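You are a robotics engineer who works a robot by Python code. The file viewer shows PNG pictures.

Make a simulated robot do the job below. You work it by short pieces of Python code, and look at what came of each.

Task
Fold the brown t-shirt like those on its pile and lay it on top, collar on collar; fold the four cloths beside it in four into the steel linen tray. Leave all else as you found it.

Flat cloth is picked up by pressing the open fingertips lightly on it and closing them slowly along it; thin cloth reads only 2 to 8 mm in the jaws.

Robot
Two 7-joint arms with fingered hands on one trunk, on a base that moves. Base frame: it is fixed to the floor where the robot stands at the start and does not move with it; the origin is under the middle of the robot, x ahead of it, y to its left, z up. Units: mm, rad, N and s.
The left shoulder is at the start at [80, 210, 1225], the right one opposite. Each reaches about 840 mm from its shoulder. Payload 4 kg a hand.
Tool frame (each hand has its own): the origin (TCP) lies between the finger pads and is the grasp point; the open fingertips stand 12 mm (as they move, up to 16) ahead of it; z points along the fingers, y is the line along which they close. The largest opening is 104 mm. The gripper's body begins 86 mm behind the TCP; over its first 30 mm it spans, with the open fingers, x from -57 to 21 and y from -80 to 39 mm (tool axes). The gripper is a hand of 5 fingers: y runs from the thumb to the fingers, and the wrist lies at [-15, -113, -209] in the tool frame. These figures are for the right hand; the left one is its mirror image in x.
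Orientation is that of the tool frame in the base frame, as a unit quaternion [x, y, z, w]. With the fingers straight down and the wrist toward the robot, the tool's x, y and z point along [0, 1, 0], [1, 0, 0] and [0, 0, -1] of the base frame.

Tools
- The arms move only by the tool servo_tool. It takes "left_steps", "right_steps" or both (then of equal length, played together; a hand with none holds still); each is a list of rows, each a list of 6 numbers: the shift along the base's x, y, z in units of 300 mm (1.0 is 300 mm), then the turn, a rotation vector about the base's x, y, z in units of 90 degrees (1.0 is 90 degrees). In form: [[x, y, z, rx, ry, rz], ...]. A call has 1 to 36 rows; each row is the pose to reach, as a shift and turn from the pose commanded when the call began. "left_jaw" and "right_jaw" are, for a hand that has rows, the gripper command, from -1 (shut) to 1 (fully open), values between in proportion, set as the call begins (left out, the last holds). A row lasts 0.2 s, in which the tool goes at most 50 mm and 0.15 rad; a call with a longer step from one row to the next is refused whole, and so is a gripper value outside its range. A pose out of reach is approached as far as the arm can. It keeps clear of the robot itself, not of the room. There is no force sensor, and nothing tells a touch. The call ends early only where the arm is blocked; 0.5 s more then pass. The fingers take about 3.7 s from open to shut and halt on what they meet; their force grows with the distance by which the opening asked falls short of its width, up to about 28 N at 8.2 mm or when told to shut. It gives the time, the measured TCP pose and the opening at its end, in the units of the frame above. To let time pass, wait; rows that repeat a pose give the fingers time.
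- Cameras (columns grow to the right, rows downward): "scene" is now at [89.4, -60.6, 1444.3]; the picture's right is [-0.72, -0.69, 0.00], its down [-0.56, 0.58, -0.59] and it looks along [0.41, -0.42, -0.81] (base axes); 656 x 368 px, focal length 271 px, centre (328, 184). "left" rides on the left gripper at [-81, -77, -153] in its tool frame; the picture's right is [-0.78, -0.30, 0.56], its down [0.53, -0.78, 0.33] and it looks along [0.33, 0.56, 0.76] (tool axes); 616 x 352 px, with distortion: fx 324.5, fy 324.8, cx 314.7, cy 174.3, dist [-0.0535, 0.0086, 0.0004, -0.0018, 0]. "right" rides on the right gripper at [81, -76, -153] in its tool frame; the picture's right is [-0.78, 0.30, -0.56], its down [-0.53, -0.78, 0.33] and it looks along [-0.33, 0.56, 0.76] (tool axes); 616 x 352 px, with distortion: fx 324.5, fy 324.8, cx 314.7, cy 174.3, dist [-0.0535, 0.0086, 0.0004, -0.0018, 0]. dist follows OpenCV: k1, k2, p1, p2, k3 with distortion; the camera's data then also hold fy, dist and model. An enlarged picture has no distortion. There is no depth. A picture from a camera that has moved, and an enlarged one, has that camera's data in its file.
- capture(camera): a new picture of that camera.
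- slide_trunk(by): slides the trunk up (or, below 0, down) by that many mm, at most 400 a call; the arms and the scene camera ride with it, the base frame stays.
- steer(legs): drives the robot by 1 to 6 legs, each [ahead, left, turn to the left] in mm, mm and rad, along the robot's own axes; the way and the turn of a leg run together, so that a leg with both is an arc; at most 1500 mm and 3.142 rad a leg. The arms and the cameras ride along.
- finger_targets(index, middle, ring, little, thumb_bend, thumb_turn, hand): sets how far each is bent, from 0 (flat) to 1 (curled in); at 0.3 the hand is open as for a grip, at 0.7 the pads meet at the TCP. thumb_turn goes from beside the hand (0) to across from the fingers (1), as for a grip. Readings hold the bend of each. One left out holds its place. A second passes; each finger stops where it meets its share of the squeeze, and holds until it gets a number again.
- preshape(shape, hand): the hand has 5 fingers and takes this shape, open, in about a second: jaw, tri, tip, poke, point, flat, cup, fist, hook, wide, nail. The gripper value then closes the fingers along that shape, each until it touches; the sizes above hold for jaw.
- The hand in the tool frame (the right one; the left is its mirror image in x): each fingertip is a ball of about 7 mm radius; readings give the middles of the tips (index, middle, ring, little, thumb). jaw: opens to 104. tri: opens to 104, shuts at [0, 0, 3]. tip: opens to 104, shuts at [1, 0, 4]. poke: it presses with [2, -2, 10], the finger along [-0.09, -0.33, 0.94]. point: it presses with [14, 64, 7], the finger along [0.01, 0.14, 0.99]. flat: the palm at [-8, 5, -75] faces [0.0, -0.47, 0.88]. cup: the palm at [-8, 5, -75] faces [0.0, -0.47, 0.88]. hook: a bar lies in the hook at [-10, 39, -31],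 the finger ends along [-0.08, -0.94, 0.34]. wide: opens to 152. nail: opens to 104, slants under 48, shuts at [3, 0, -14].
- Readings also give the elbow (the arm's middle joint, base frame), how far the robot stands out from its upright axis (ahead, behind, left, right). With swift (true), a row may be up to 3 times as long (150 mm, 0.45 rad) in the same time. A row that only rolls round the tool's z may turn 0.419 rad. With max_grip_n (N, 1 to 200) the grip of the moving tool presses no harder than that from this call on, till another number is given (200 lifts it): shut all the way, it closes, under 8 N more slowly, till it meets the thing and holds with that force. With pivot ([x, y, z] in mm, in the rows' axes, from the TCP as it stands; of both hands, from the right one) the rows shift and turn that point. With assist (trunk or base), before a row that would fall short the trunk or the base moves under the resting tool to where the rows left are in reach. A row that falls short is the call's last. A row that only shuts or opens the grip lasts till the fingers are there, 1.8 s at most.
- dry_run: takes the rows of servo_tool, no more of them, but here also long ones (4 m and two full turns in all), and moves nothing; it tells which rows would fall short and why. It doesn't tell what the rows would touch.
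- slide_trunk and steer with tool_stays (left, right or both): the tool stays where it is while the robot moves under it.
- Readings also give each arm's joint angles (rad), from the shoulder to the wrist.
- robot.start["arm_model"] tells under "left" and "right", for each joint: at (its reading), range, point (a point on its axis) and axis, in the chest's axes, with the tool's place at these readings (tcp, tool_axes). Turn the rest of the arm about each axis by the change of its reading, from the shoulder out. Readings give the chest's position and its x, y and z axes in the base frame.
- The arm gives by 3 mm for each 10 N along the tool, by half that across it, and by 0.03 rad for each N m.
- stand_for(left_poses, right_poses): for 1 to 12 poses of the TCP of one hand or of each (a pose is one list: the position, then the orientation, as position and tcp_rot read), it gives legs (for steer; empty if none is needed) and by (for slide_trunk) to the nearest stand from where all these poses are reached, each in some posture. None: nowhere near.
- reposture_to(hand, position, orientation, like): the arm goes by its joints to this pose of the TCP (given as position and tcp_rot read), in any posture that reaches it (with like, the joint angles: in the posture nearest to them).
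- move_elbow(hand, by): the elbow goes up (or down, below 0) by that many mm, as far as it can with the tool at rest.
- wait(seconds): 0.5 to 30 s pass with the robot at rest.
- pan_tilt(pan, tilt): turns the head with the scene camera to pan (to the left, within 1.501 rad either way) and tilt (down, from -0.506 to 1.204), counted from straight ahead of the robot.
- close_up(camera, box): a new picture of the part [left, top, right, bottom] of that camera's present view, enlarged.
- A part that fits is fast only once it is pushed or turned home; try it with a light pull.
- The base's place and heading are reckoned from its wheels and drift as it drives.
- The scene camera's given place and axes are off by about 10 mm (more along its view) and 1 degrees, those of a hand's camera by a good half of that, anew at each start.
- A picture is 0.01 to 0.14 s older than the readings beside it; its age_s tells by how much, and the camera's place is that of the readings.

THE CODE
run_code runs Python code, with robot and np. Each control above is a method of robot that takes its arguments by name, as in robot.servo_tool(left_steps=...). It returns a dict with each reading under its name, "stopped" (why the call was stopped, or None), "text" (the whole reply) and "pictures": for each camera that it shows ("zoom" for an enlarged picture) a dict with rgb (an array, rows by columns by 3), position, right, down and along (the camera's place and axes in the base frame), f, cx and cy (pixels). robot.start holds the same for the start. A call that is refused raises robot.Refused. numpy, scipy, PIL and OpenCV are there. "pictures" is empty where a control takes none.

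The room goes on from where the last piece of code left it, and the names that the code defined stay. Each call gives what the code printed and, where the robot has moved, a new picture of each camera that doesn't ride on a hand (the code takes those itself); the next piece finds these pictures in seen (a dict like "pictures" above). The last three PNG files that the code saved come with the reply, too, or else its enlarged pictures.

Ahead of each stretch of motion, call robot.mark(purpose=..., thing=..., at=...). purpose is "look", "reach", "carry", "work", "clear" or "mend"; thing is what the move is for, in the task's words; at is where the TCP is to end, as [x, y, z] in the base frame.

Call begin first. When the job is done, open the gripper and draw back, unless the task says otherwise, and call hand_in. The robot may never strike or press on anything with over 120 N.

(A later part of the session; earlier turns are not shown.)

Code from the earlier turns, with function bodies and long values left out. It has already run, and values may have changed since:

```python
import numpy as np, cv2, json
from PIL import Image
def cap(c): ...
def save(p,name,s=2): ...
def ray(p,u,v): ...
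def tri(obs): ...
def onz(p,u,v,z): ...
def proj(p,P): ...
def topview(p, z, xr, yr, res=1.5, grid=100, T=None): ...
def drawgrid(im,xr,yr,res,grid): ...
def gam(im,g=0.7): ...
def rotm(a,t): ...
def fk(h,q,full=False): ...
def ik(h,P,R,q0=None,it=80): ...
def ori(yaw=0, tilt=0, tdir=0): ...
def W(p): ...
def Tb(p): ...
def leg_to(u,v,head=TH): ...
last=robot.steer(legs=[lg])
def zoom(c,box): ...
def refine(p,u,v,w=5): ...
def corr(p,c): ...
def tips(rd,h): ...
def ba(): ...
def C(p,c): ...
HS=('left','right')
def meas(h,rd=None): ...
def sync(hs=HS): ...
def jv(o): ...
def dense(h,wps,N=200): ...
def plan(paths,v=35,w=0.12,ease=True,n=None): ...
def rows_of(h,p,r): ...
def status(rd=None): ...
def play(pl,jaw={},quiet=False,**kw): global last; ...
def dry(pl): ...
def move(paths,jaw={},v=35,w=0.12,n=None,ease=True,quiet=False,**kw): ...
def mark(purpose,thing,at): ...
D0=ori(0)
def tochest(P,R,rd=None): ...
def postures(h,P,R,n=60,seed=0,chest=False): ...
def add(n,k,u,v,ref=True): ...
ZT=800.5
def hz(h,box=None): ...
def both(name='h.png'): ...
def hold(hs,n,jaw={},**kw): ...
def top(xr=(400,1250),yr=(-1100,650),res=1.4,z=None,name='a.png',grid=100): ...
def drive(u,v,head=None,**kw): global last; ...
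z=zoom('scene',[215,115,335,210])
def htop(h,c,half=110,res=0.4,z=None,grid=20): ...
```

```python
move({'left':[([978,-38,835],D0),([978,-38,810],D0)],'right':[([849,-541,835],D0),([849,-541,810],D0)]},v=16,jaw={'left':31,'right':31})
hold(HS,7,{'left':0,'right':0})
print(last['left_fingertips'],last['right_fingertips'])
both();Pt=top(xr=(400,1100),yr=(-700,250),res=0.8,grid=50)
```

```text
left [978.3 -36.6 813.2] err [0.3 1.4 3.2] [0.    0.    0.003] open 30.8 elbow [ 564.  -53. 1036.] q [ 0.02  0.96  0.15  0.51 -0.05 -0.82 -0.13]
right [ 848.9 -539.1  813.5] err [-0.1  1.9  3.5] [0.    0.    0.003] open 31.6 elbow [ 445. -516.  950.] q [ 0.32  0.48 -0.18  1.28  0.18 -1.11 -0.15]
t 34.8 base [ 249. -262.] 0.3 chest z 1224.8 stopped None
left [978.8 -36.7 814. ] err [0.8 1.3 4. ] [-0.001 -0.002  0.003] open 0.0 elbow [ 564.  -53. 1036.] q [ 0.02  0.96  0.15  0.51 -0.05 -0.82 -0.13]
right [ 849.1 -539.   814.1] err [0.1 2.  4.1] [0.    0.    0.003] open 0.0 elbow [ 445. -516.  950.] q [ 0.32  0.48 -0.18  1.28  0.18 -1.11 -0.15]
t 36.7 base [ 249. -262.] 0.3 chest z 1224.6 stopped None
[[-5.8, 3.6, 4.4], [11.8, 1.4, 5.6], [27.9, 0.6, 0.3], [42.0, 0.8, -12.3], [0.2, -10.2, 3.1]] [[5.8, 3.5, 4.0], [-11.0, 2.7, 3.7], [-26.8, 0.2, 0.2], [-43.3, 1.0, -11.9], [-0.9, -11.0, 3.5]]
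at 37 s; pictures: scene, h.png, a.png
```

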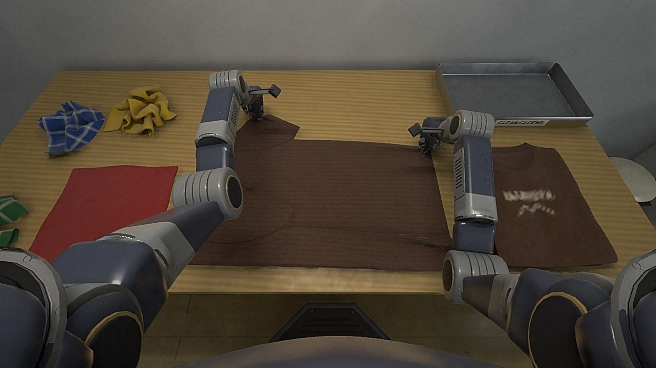

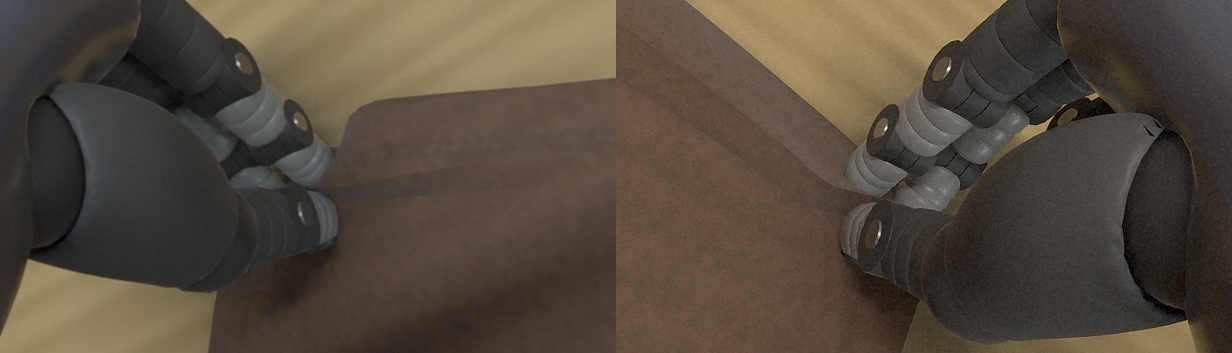

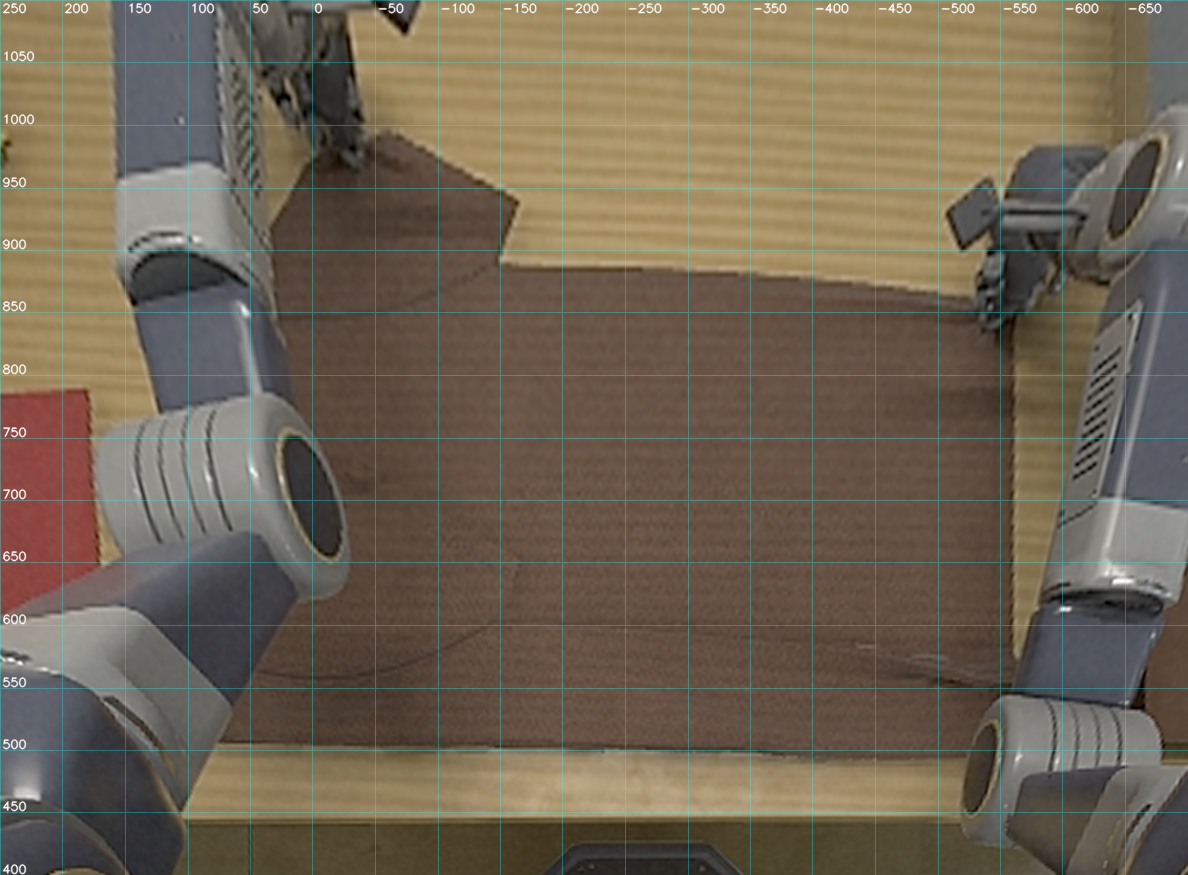

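```python
pl=plan({'left':[[955,-38,872],[885,-37,928],[785,-36,950],[672,-35,908],[598,-34,829]],
      'right':[[840,-541,836],[814,-541,856],[776,-541,864],[736,-541,852],[710,-541,826]]},v=28)
r=dry(pl);assert 'every row is in reach' in r['text']
mark('work','brown t-shirt: fold the far side over',[598,-34,829])
play(pl)
both();Pt=top(xr=(400,950),yr=(-700,250),res=0.8,grid=50)
```

```text
21 rows: every row is in reach
left fingertips at the last pose, as now bent (base frame): [[540.0, -273.0, 824.0], [538.0, -252.0, 827.0], [549.0, -237.0, 829.0], [555.0, -225.0, 841.0], [535.0, -262.0, 826.0]]
right fingertips at the last pose, as now bent (base frame): [[448.0, -768.0, 822.0], [443.0, -781.0, 822.0], [432.0, -798.0, 826.0], [427.0, -813.0, 838.0], [433.0, -769.0, 822.0]]
left [597.1 -32.3 829.2] err [-0.9  1.7  0.2] [-0.001  0.003 -0.007] open 0.0 elbow [197. -58. 955.] q [-0.01 -0.39  0.18  2.17  0.17 -1.15 -0.16]
right [ 709.8 -539.3  825.5] err [-0.2  1.7 -0.5] [-0.001  0.003  0.003] open 0.0 elbow [ 328. -477.  924.] q [ 0.42  0.06 -0.13  1.83  0.19 -1.26 -0.29]
t 43.7 base [ 249. -262.] 0.3 chest z 1224.6 stopped None
at 44 s; pictures: scene, h.png, a.png
```

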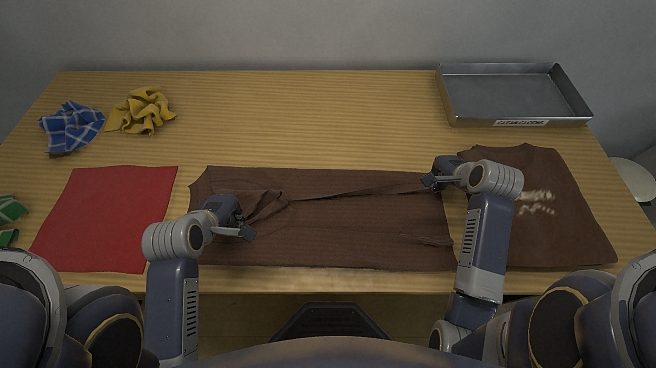

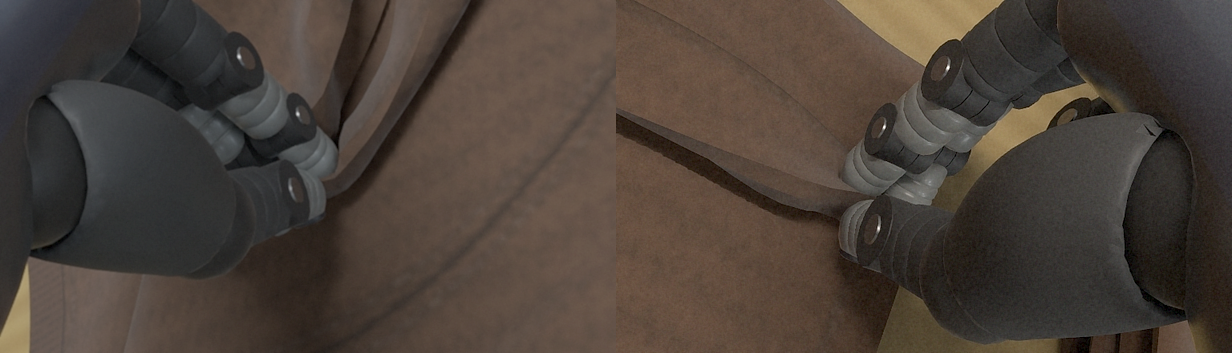

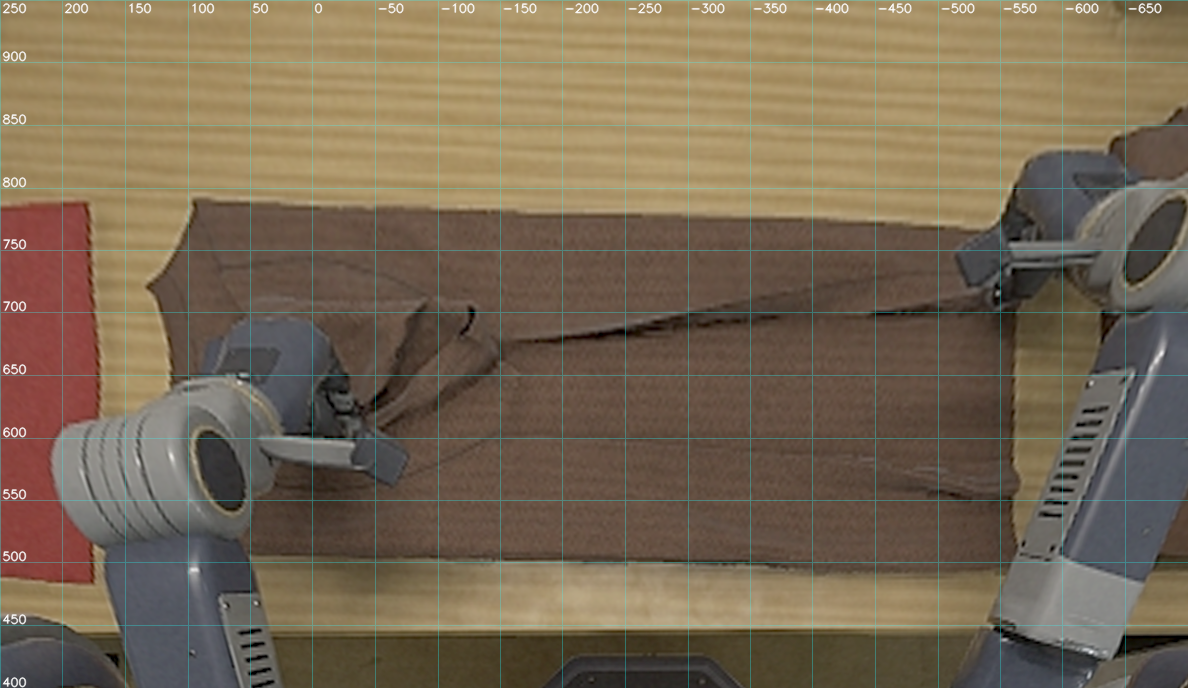

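```python
status()
z=zoom('scene',[180,150,330,235]);z['rgb']=gam(z['rgb'],.6);save(z,'a.png')
z=zoom('scene',[310,145,470,235]);z['rgb']=gam(z['rgb'],.6);save(z,'b.png')
p=cap('left');p['rgb']=gam(p['rgb'],.6);save(p,'l.png')
```

```text
left [597.1 -32.3 829.2] err [-0.9  1.7  0.2] [-0.001  0.003 -0.007] open 0.0 elbow [197. -58. 955.] q [-0.01 -0.39  0.18  2.17  0.17 -1.15 -0.16]
right [ 709.8 -539.3  825.5] err [-0.2  1.7 -0.5] [-0.001  0.003  0.003] open 0.0 elbow [ 328. -477.  924.] q [ 0.42  0.06 -0.13  1.83  0.19 -1.26 -0.29]
t 43.7 base [ 249. -262.] 0.3 chest z 1224.6 stopped None
at 46 s; pictures: a.png, b.png, l.png
```

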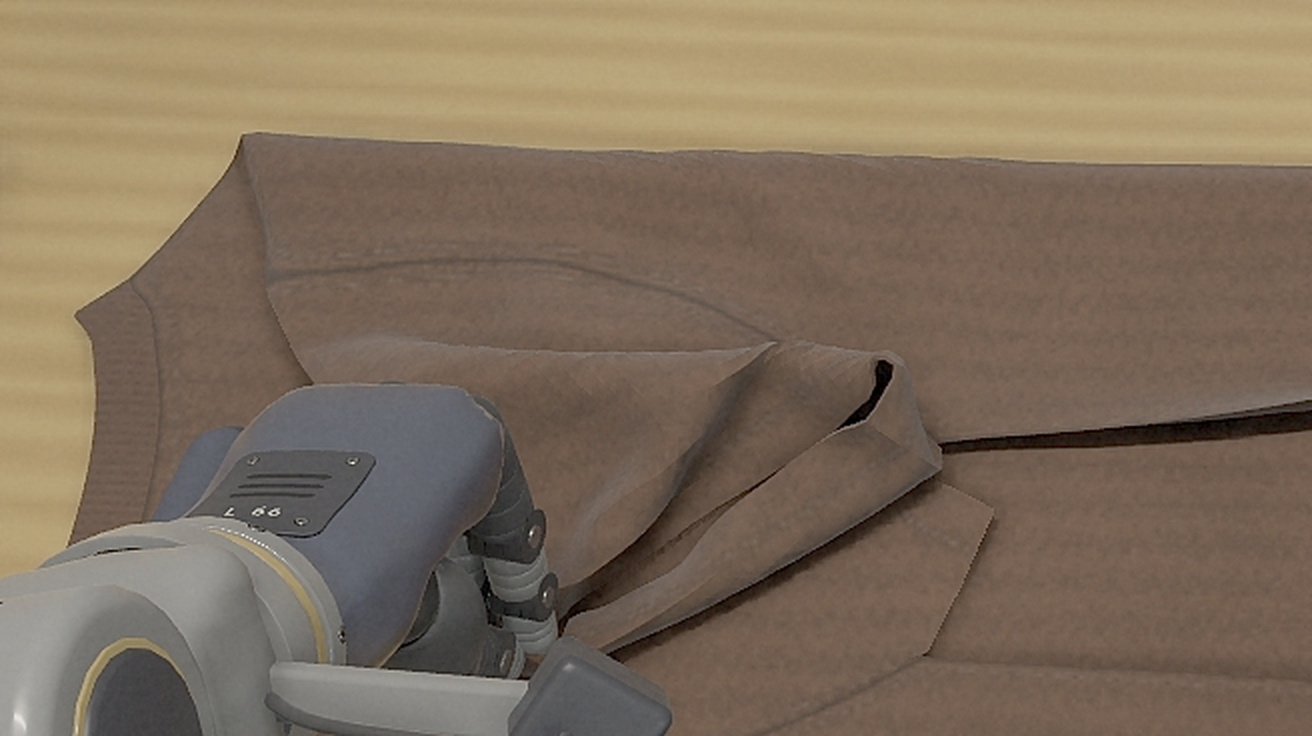

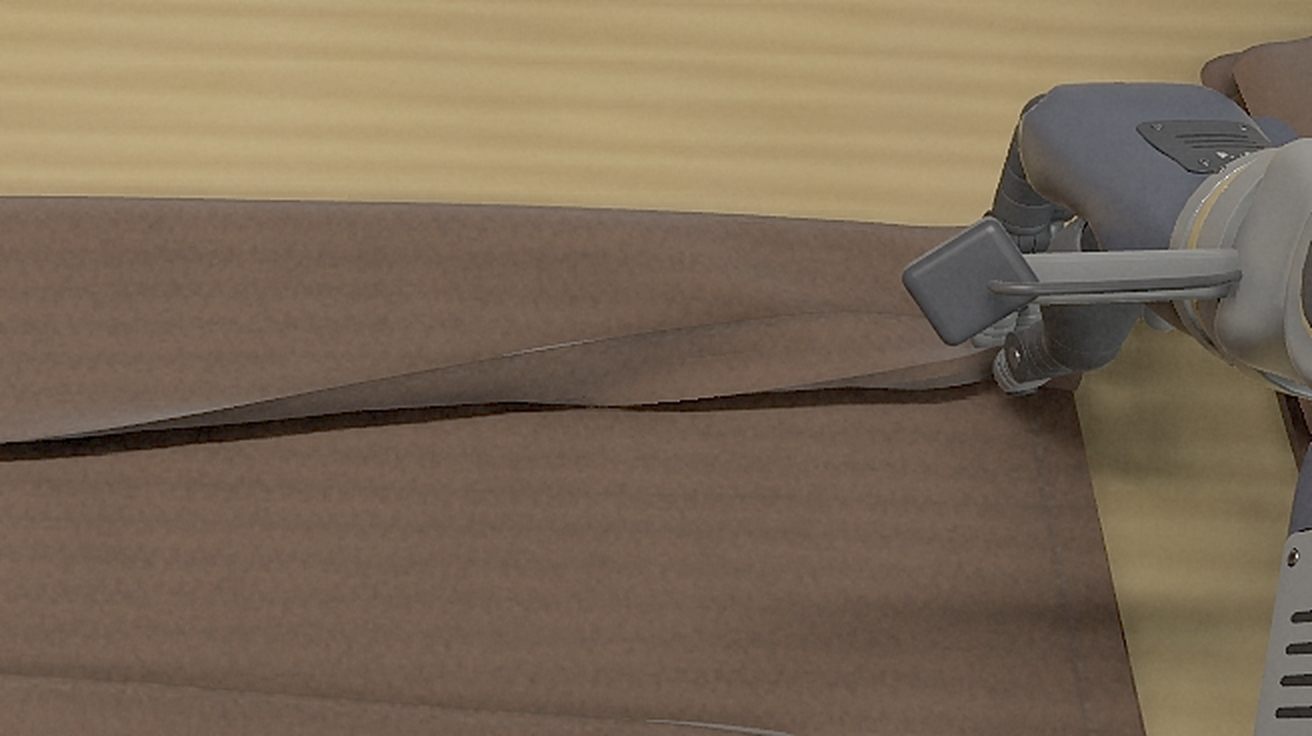

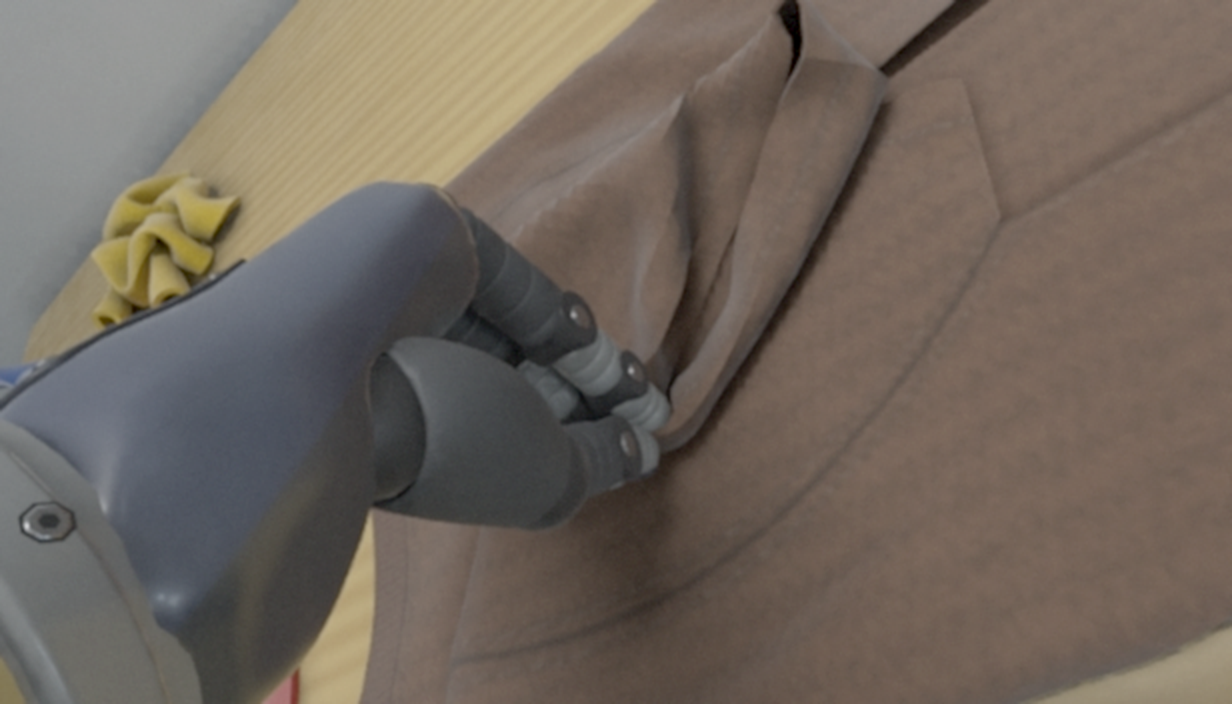

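```python
mark('clear','brown t-shirt',[570,-34,850])
move({'left':[[586,-34,831],[580,-34,838],[572,-34,856]],'right':[[700,-541,828],[694,-541,834],[688,-541,852]]},n=9,ease=False,jaw={'left':31,'right':31})
z=zoom('scene',[180,150,330,235]);z['rgb']=gam(z['rgb'],.6);save(z,'a.png',1.5)
z=zoom('scene',[310,145,470,235]);z['rgb']=gam(z['rgb'],.6);save(z,'b.png',1.5)
both()
```

```text
left [571.5 -32.  856.4] err [-0.5  2.   0.4] [ 0.002  0.003 -0.004] open 31.4 elbow [177. -59. 966.] q [ 0.   -0.47  0.2   2.31  0.2  -1.21 -0.17]
right [ 687.9 -539.3  851.6] err [-0.1  1.7 -0.4] [-0.001  0.003  0.003] open 32.1 elbow [ 320. -472.  924.] q [ 0.43  0.03 -0.12  1.95  0.2  -1.36 -0.3 ]
t 47.8 base [ 249. -262.] 0.3 chest z 1224.5 stopped None
at 48 s; pictures: scene, a.png, b.png, h.png
```

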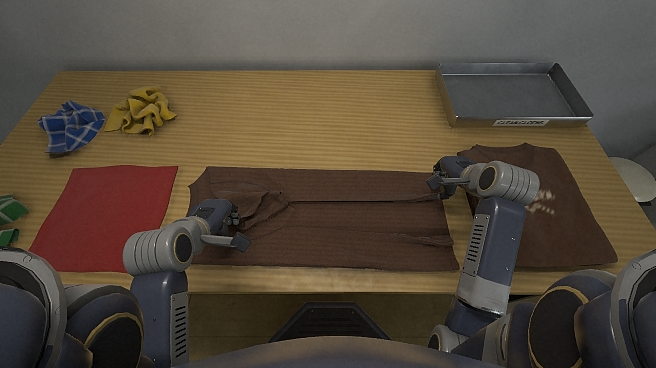

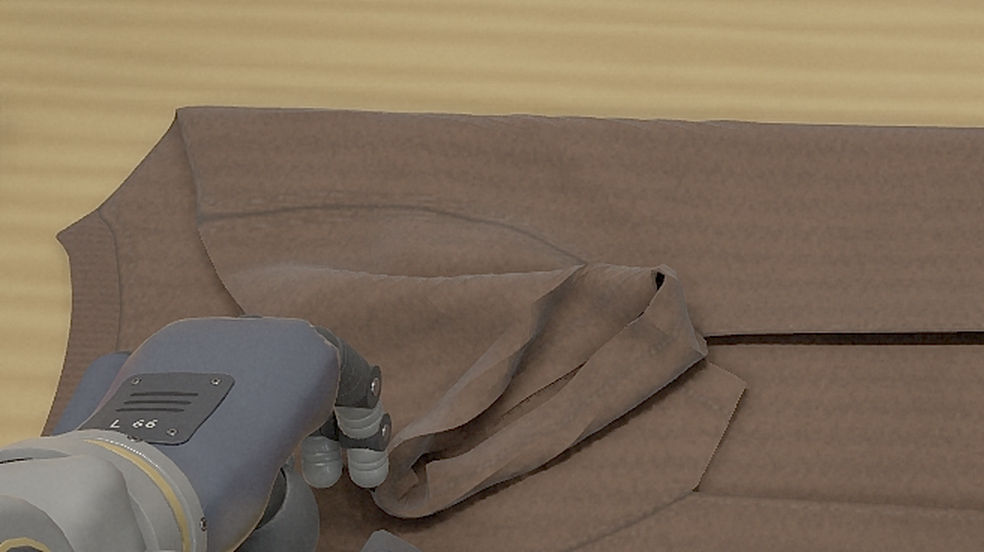

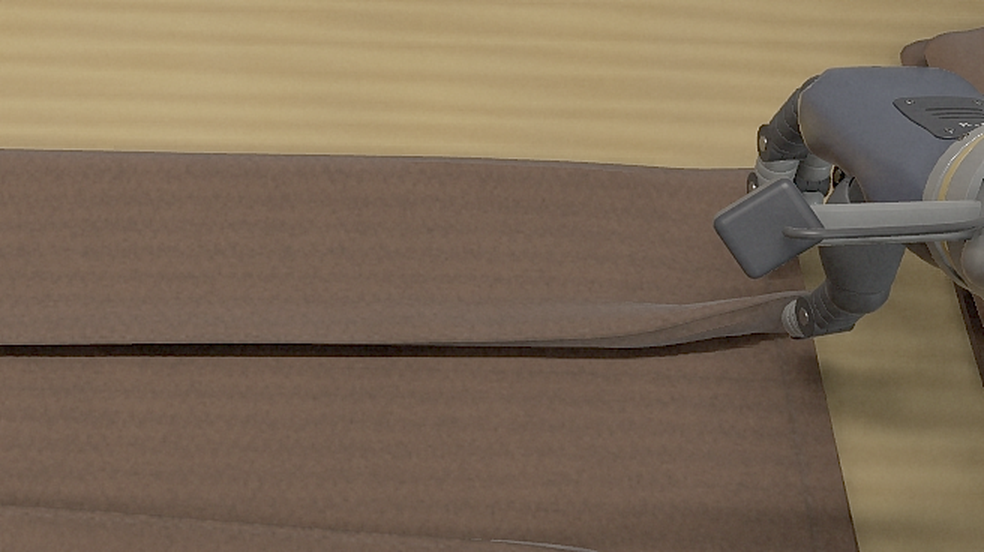

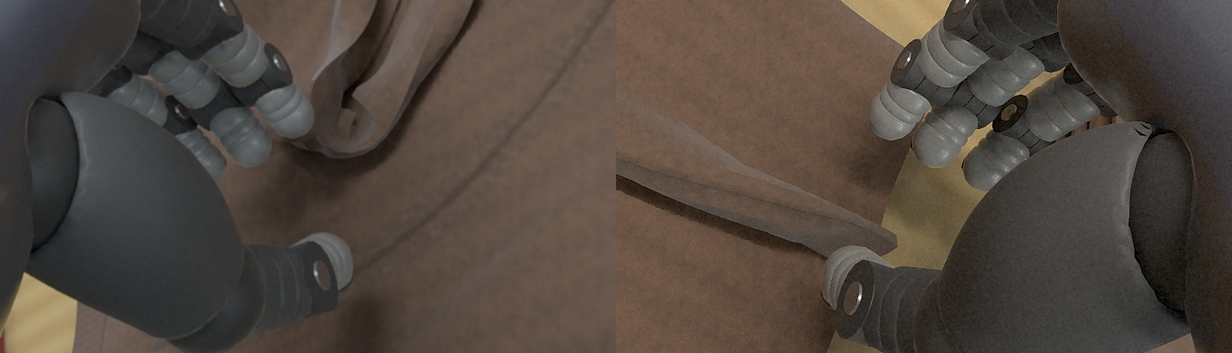

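```python
mark('work','brown t-shirt: smooth the sleeve and the hem corner',[580,-138,835])
move({'left':[[690,-42,862],[738,-48,845],[724,-56,823]],'right':[[570,-532,858],[522,-528,843],[530,-528,821]]},v=35,quiet=True)
move({'left':[[660,-92,821],[600,-127,821],[575,-140,850]],'right':[[575,-528,818],[622,-528,818],[640,-528,848]]},v=18)
z=zoom('scene',[180,150,330,235]);z['rgb']=gam(z['rgb'],.6);save(z,'b.png',1.5)
both();Pt=top(xr=(400,950),yr=(-700,250),res=0.8,grid=50)
```

```text
left [ 574.8 -138.1  850.4] err [-0.2  1.9  0.4] [ 0.001  0.002 -0.004] open 31.4 elbow [200. -15. 957.] q [-0.28 -0.4  -0.15  2.26 -0.31 -1.26  0.4 ]
right [ 639.5 -526.1  848.1] err [-0.5  1.9  0.1] [-0.001  0.003  0.003] open 31.2 elbow [ 266. -458.  931.] q [ 0.22 -0.16  0.1   2.1   0.21 -1.32 -0.3 ]
t 52.8 base [ 249. -262.] 0.3 chest z 1224.4 stopped None
at 53 s; pictures: scene, b.png, h.png, a.png
```

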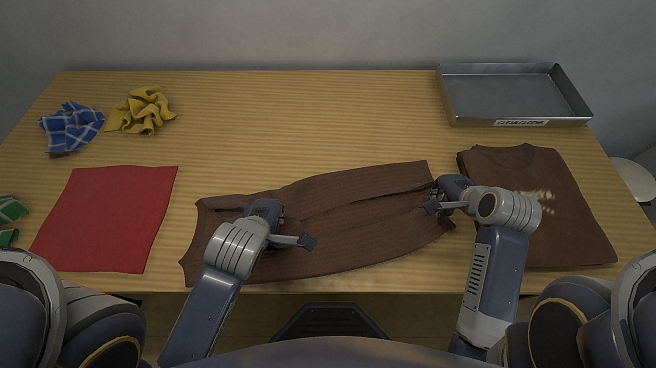

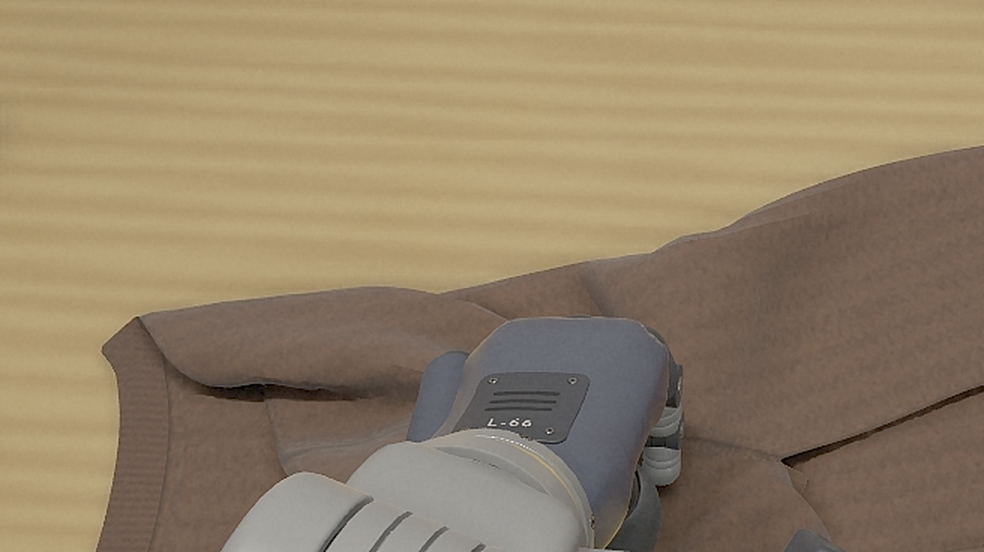

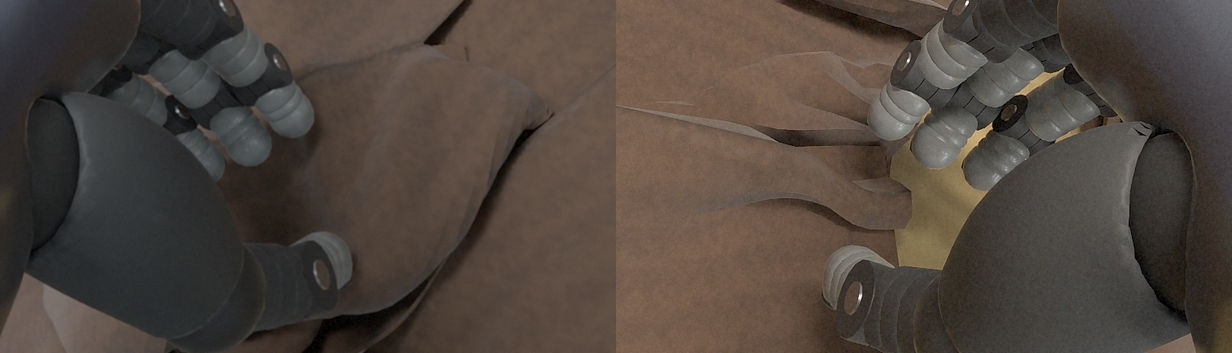

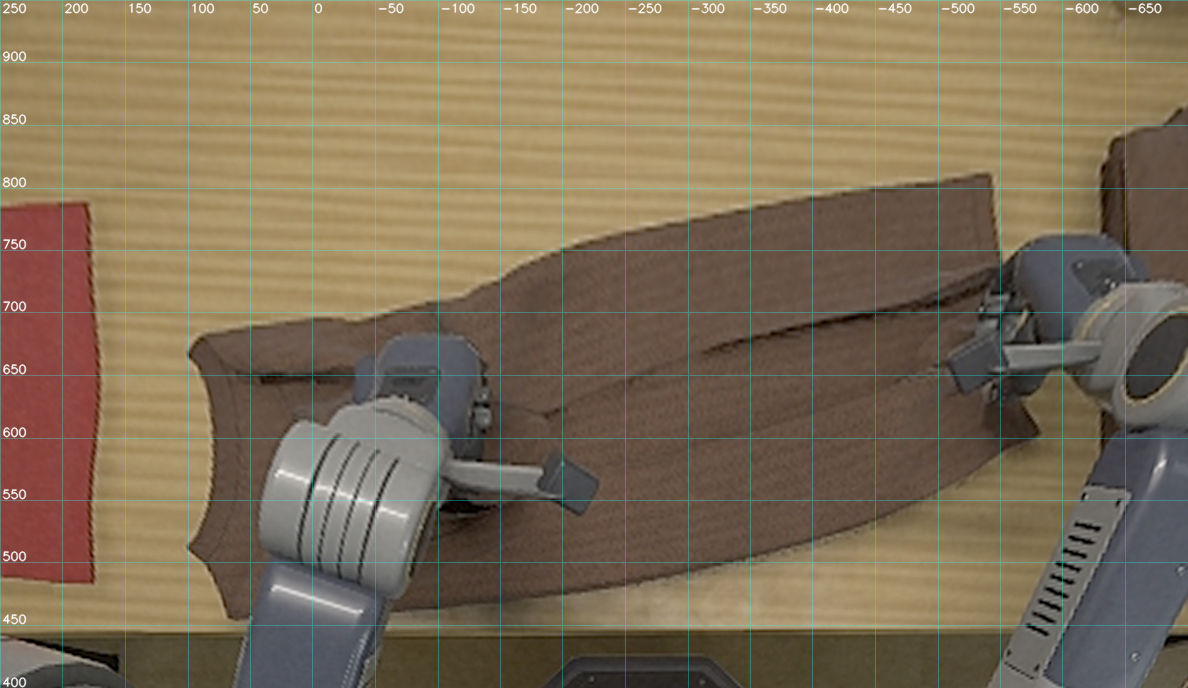

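```python
z=zoom('scene',[160,140,480,310]);z['rgb']=gam(z['rgb'],.6);save(z,'a.png')
p=cap('left');p['rgb']=gam(p['rgb'],.6);save(p,'l.png')
p=cap('right');p['rgb']=gam(p['rgb'],.6);save(p,'r.png')
```

```text
at 53 s; pictures: a.png, l.png, r.png
```

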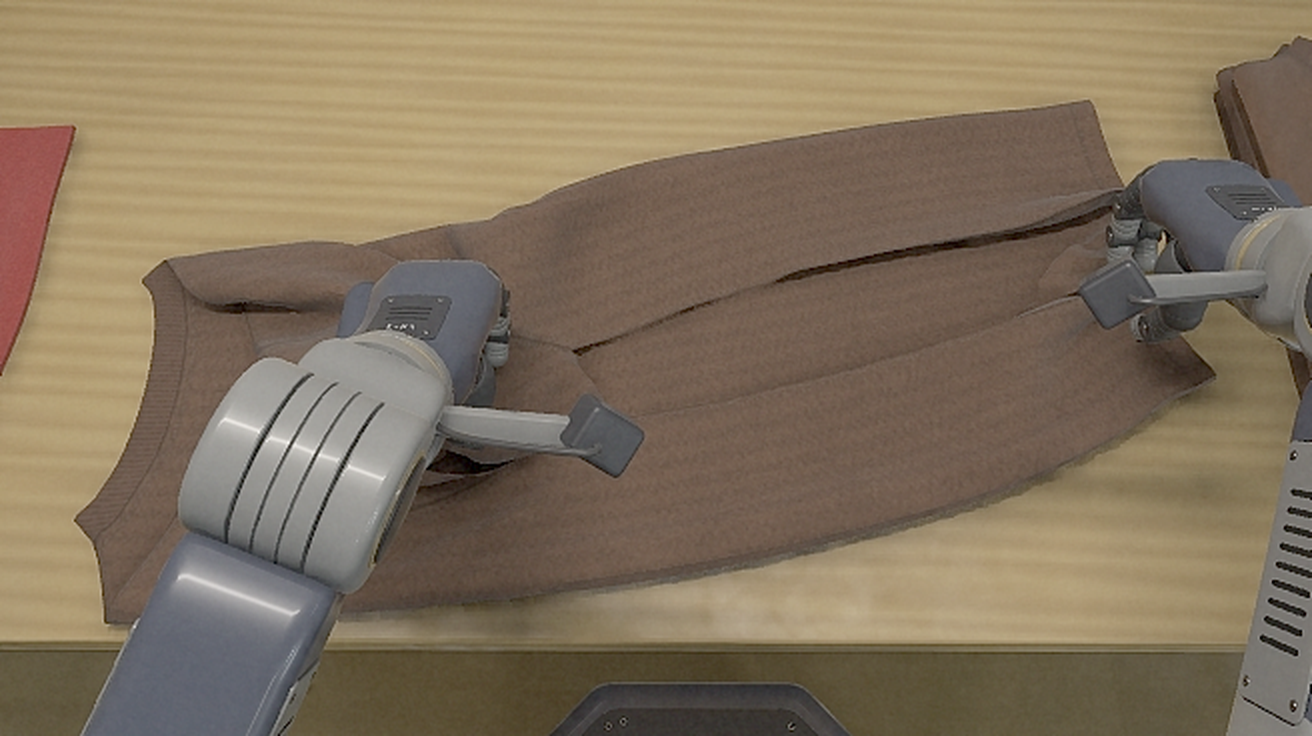

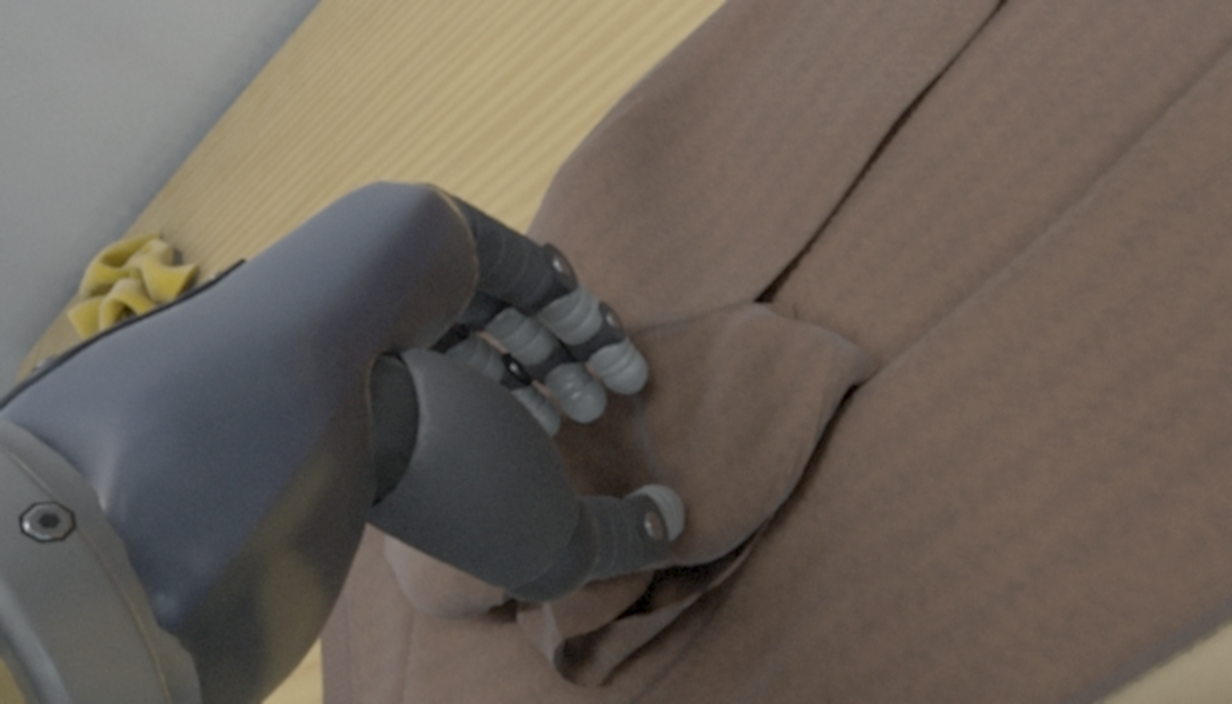

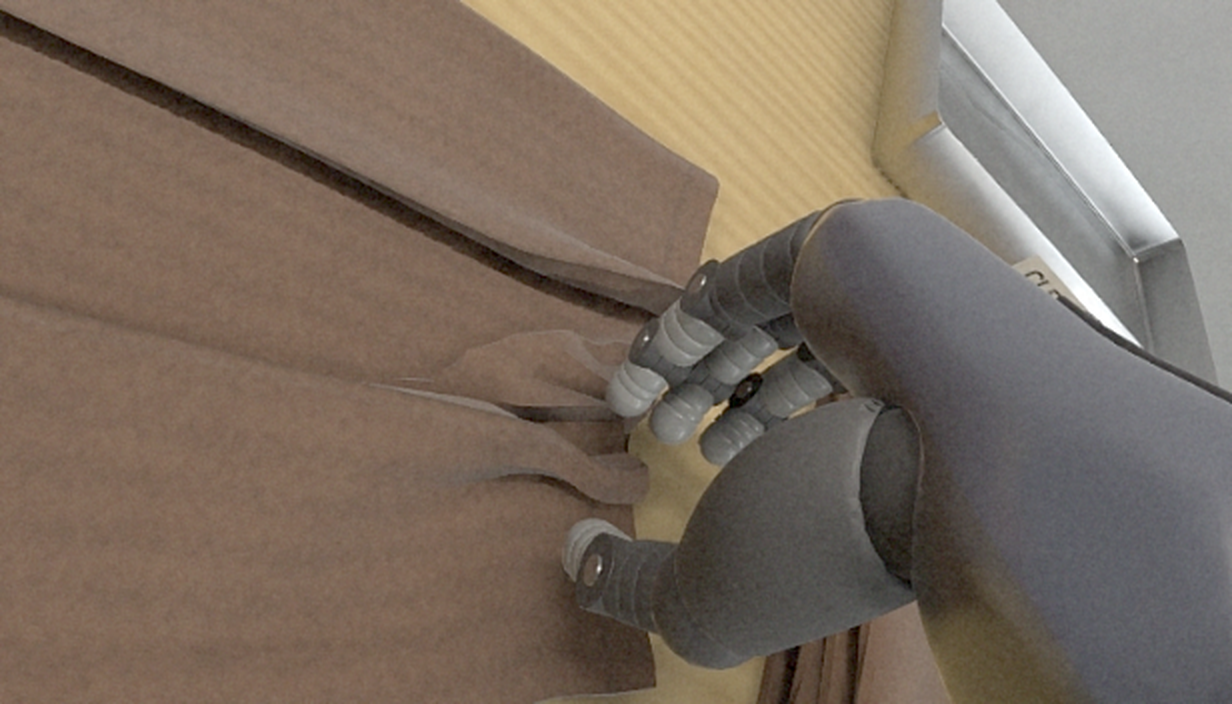

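```python
mark('mend','brown t-shirt: hands aside to see the dragged sleeve',[560,150,900])
move({'left':[[575,-100,880],[560,150,905]],'right':[[635,-545,875],[590,-640,905]]},v=40,jaw={'left':36,'right':36})
z=zoom('scene',[170,165,340,300]);z['rgb']=gam(z['rgb'],.6);save(z,'b.png')
Zs=C(zoom('scene',[160,140,480,310]),'scene')
Image.fromarray(gam(topview(Zs,808,(400,900),(-650,200),0.7,50,T=W),.6)).save('a.png')
p=cap('right');p['rgb']=gam(p['rgb'],.6);save(p,'r.png',1.5)
```

```text
left [559.5 152.7 905.8] err [-0.5  2.7  0.8] [-0.002  0.001 -0.007] open 35.8 elbow [380. -57. 928.] q [ 0.27  0.2   0.91  2.06  0.46 -1.89 -0.98]
right [ 589.6 -637.8  905.2] err [-0.4  2.2  0.2] [-0.001  0.003  0.003] open 34.7 elbow [ 336. -468.  924.] q [ 0.5   0.06  0.41  2.13  0.48 -1.74 -0.72]
t 55.4 base [ 249. -262.] 0.3 chest z 1224.4 stopped None
at 55 s; pictures: scene, b.png, a.png, r.png
```

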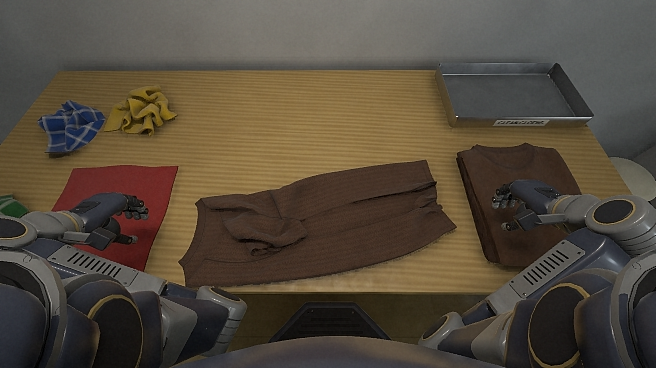

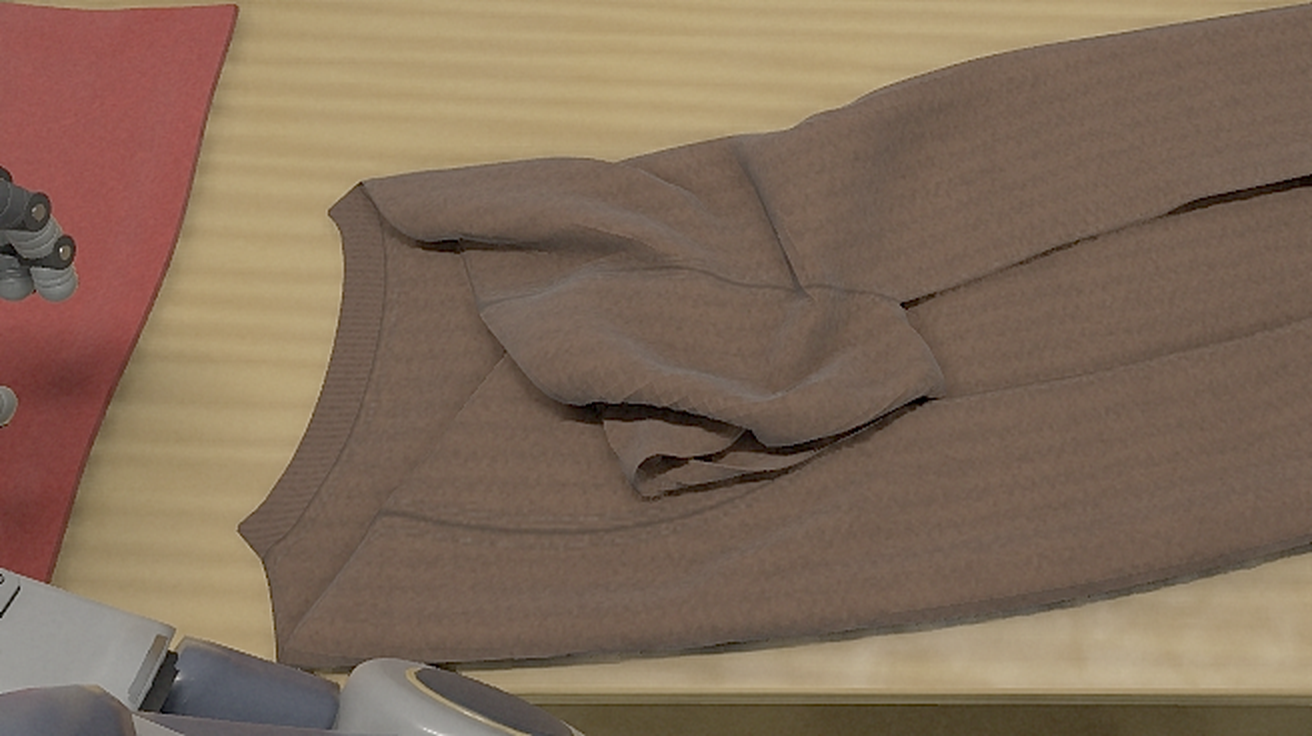

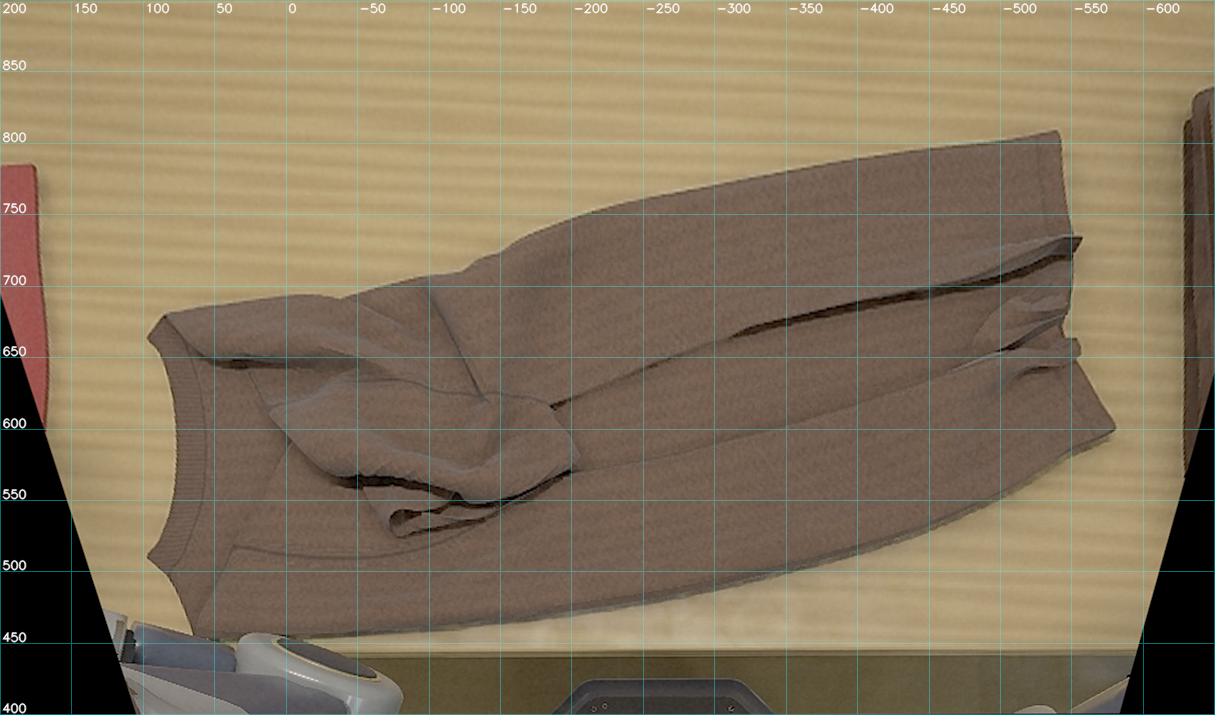

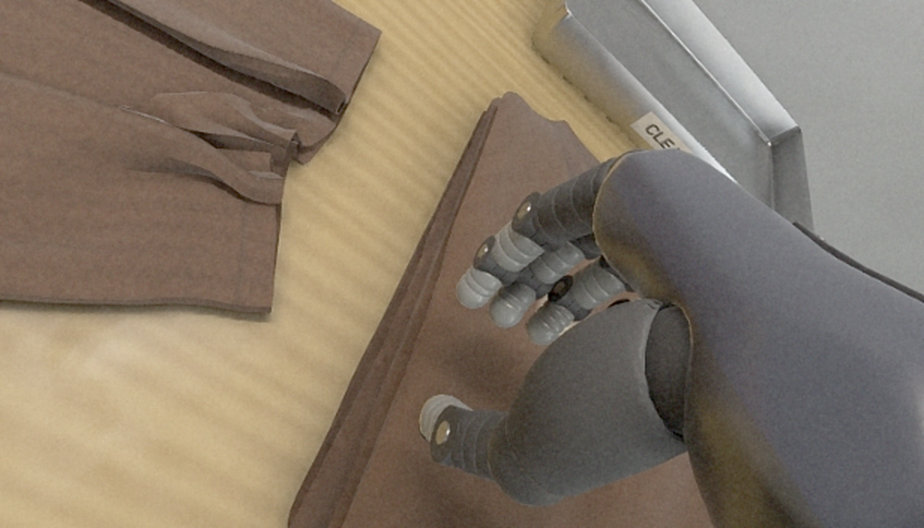

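```python
pl=plan({'left':[[555,20,895],[540,-80,862]],'right':[[660,-580,895],[720,-535,862]]},v=38)
r=dry(pl);assert 'every row is in reach' in r['text']
mark('mend','brown t-shirt: take the far sleeve tip and the far flap corner',[538,-85,822])
play(pl,jaw={'left':32,'right':28})
Lz=C(zoom('left',[230,110,500,330]),'left');Rz=C(zoom('right',[150,110,420,330]),'right')
Image.fromarray(gam(Lz['rgb'],.6)).resize((1232,704)).save('l.png');Image.fromarray(gam(Rz['rgb'],.6)).resize((1232,704)).save('r.png')
Image.fromarray(gam(Zs['rgb'],.6)).resize((1312,736)).save('a.png')
```

```text
8 rows: every row is in reach
left fingertips at the last pose, as now bent (base frame): [[487.0, -298.0, 858.0], [494.0, -283.0, 858.0], [501.0, -268.0, 862.0], [508.0, -254.0, 874.0], [442.0, -272.0, 859.0]]
right fingertips at the last pose, as now bent (base frame): [[480.0, -776.0, 858.0], [473.0, -792.0, 858.0], [466.0, -807.0, 862.0], [464.0, -821.0, 874.0], [431.0, -762.0, 859.0]]
left [539.6 -78.7 862.5] err [-0.4  1.3  0.5] [ 0.002  0.003 -0.004] open 31.6 elbow [135. -45. 996.] q [-0.05 -0.64 -0.02  2.4  -0.06 -1.12  0.07]
right [ 720.2 -533.1  861.6] err [ 0.2  1.9 -0.4] [0.001 0.004 0.003] open 29.1 elbow [ 354. -476.  925.] q [ 0.16  0.14  0.11  1.87  0.15 -1.4  -0.26]
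t 57.3 base [ 249. -262.] 0.3 chest z 1224.4 stopped None
at 57 s; pictures: scene, l.png, r.png, a.png
```

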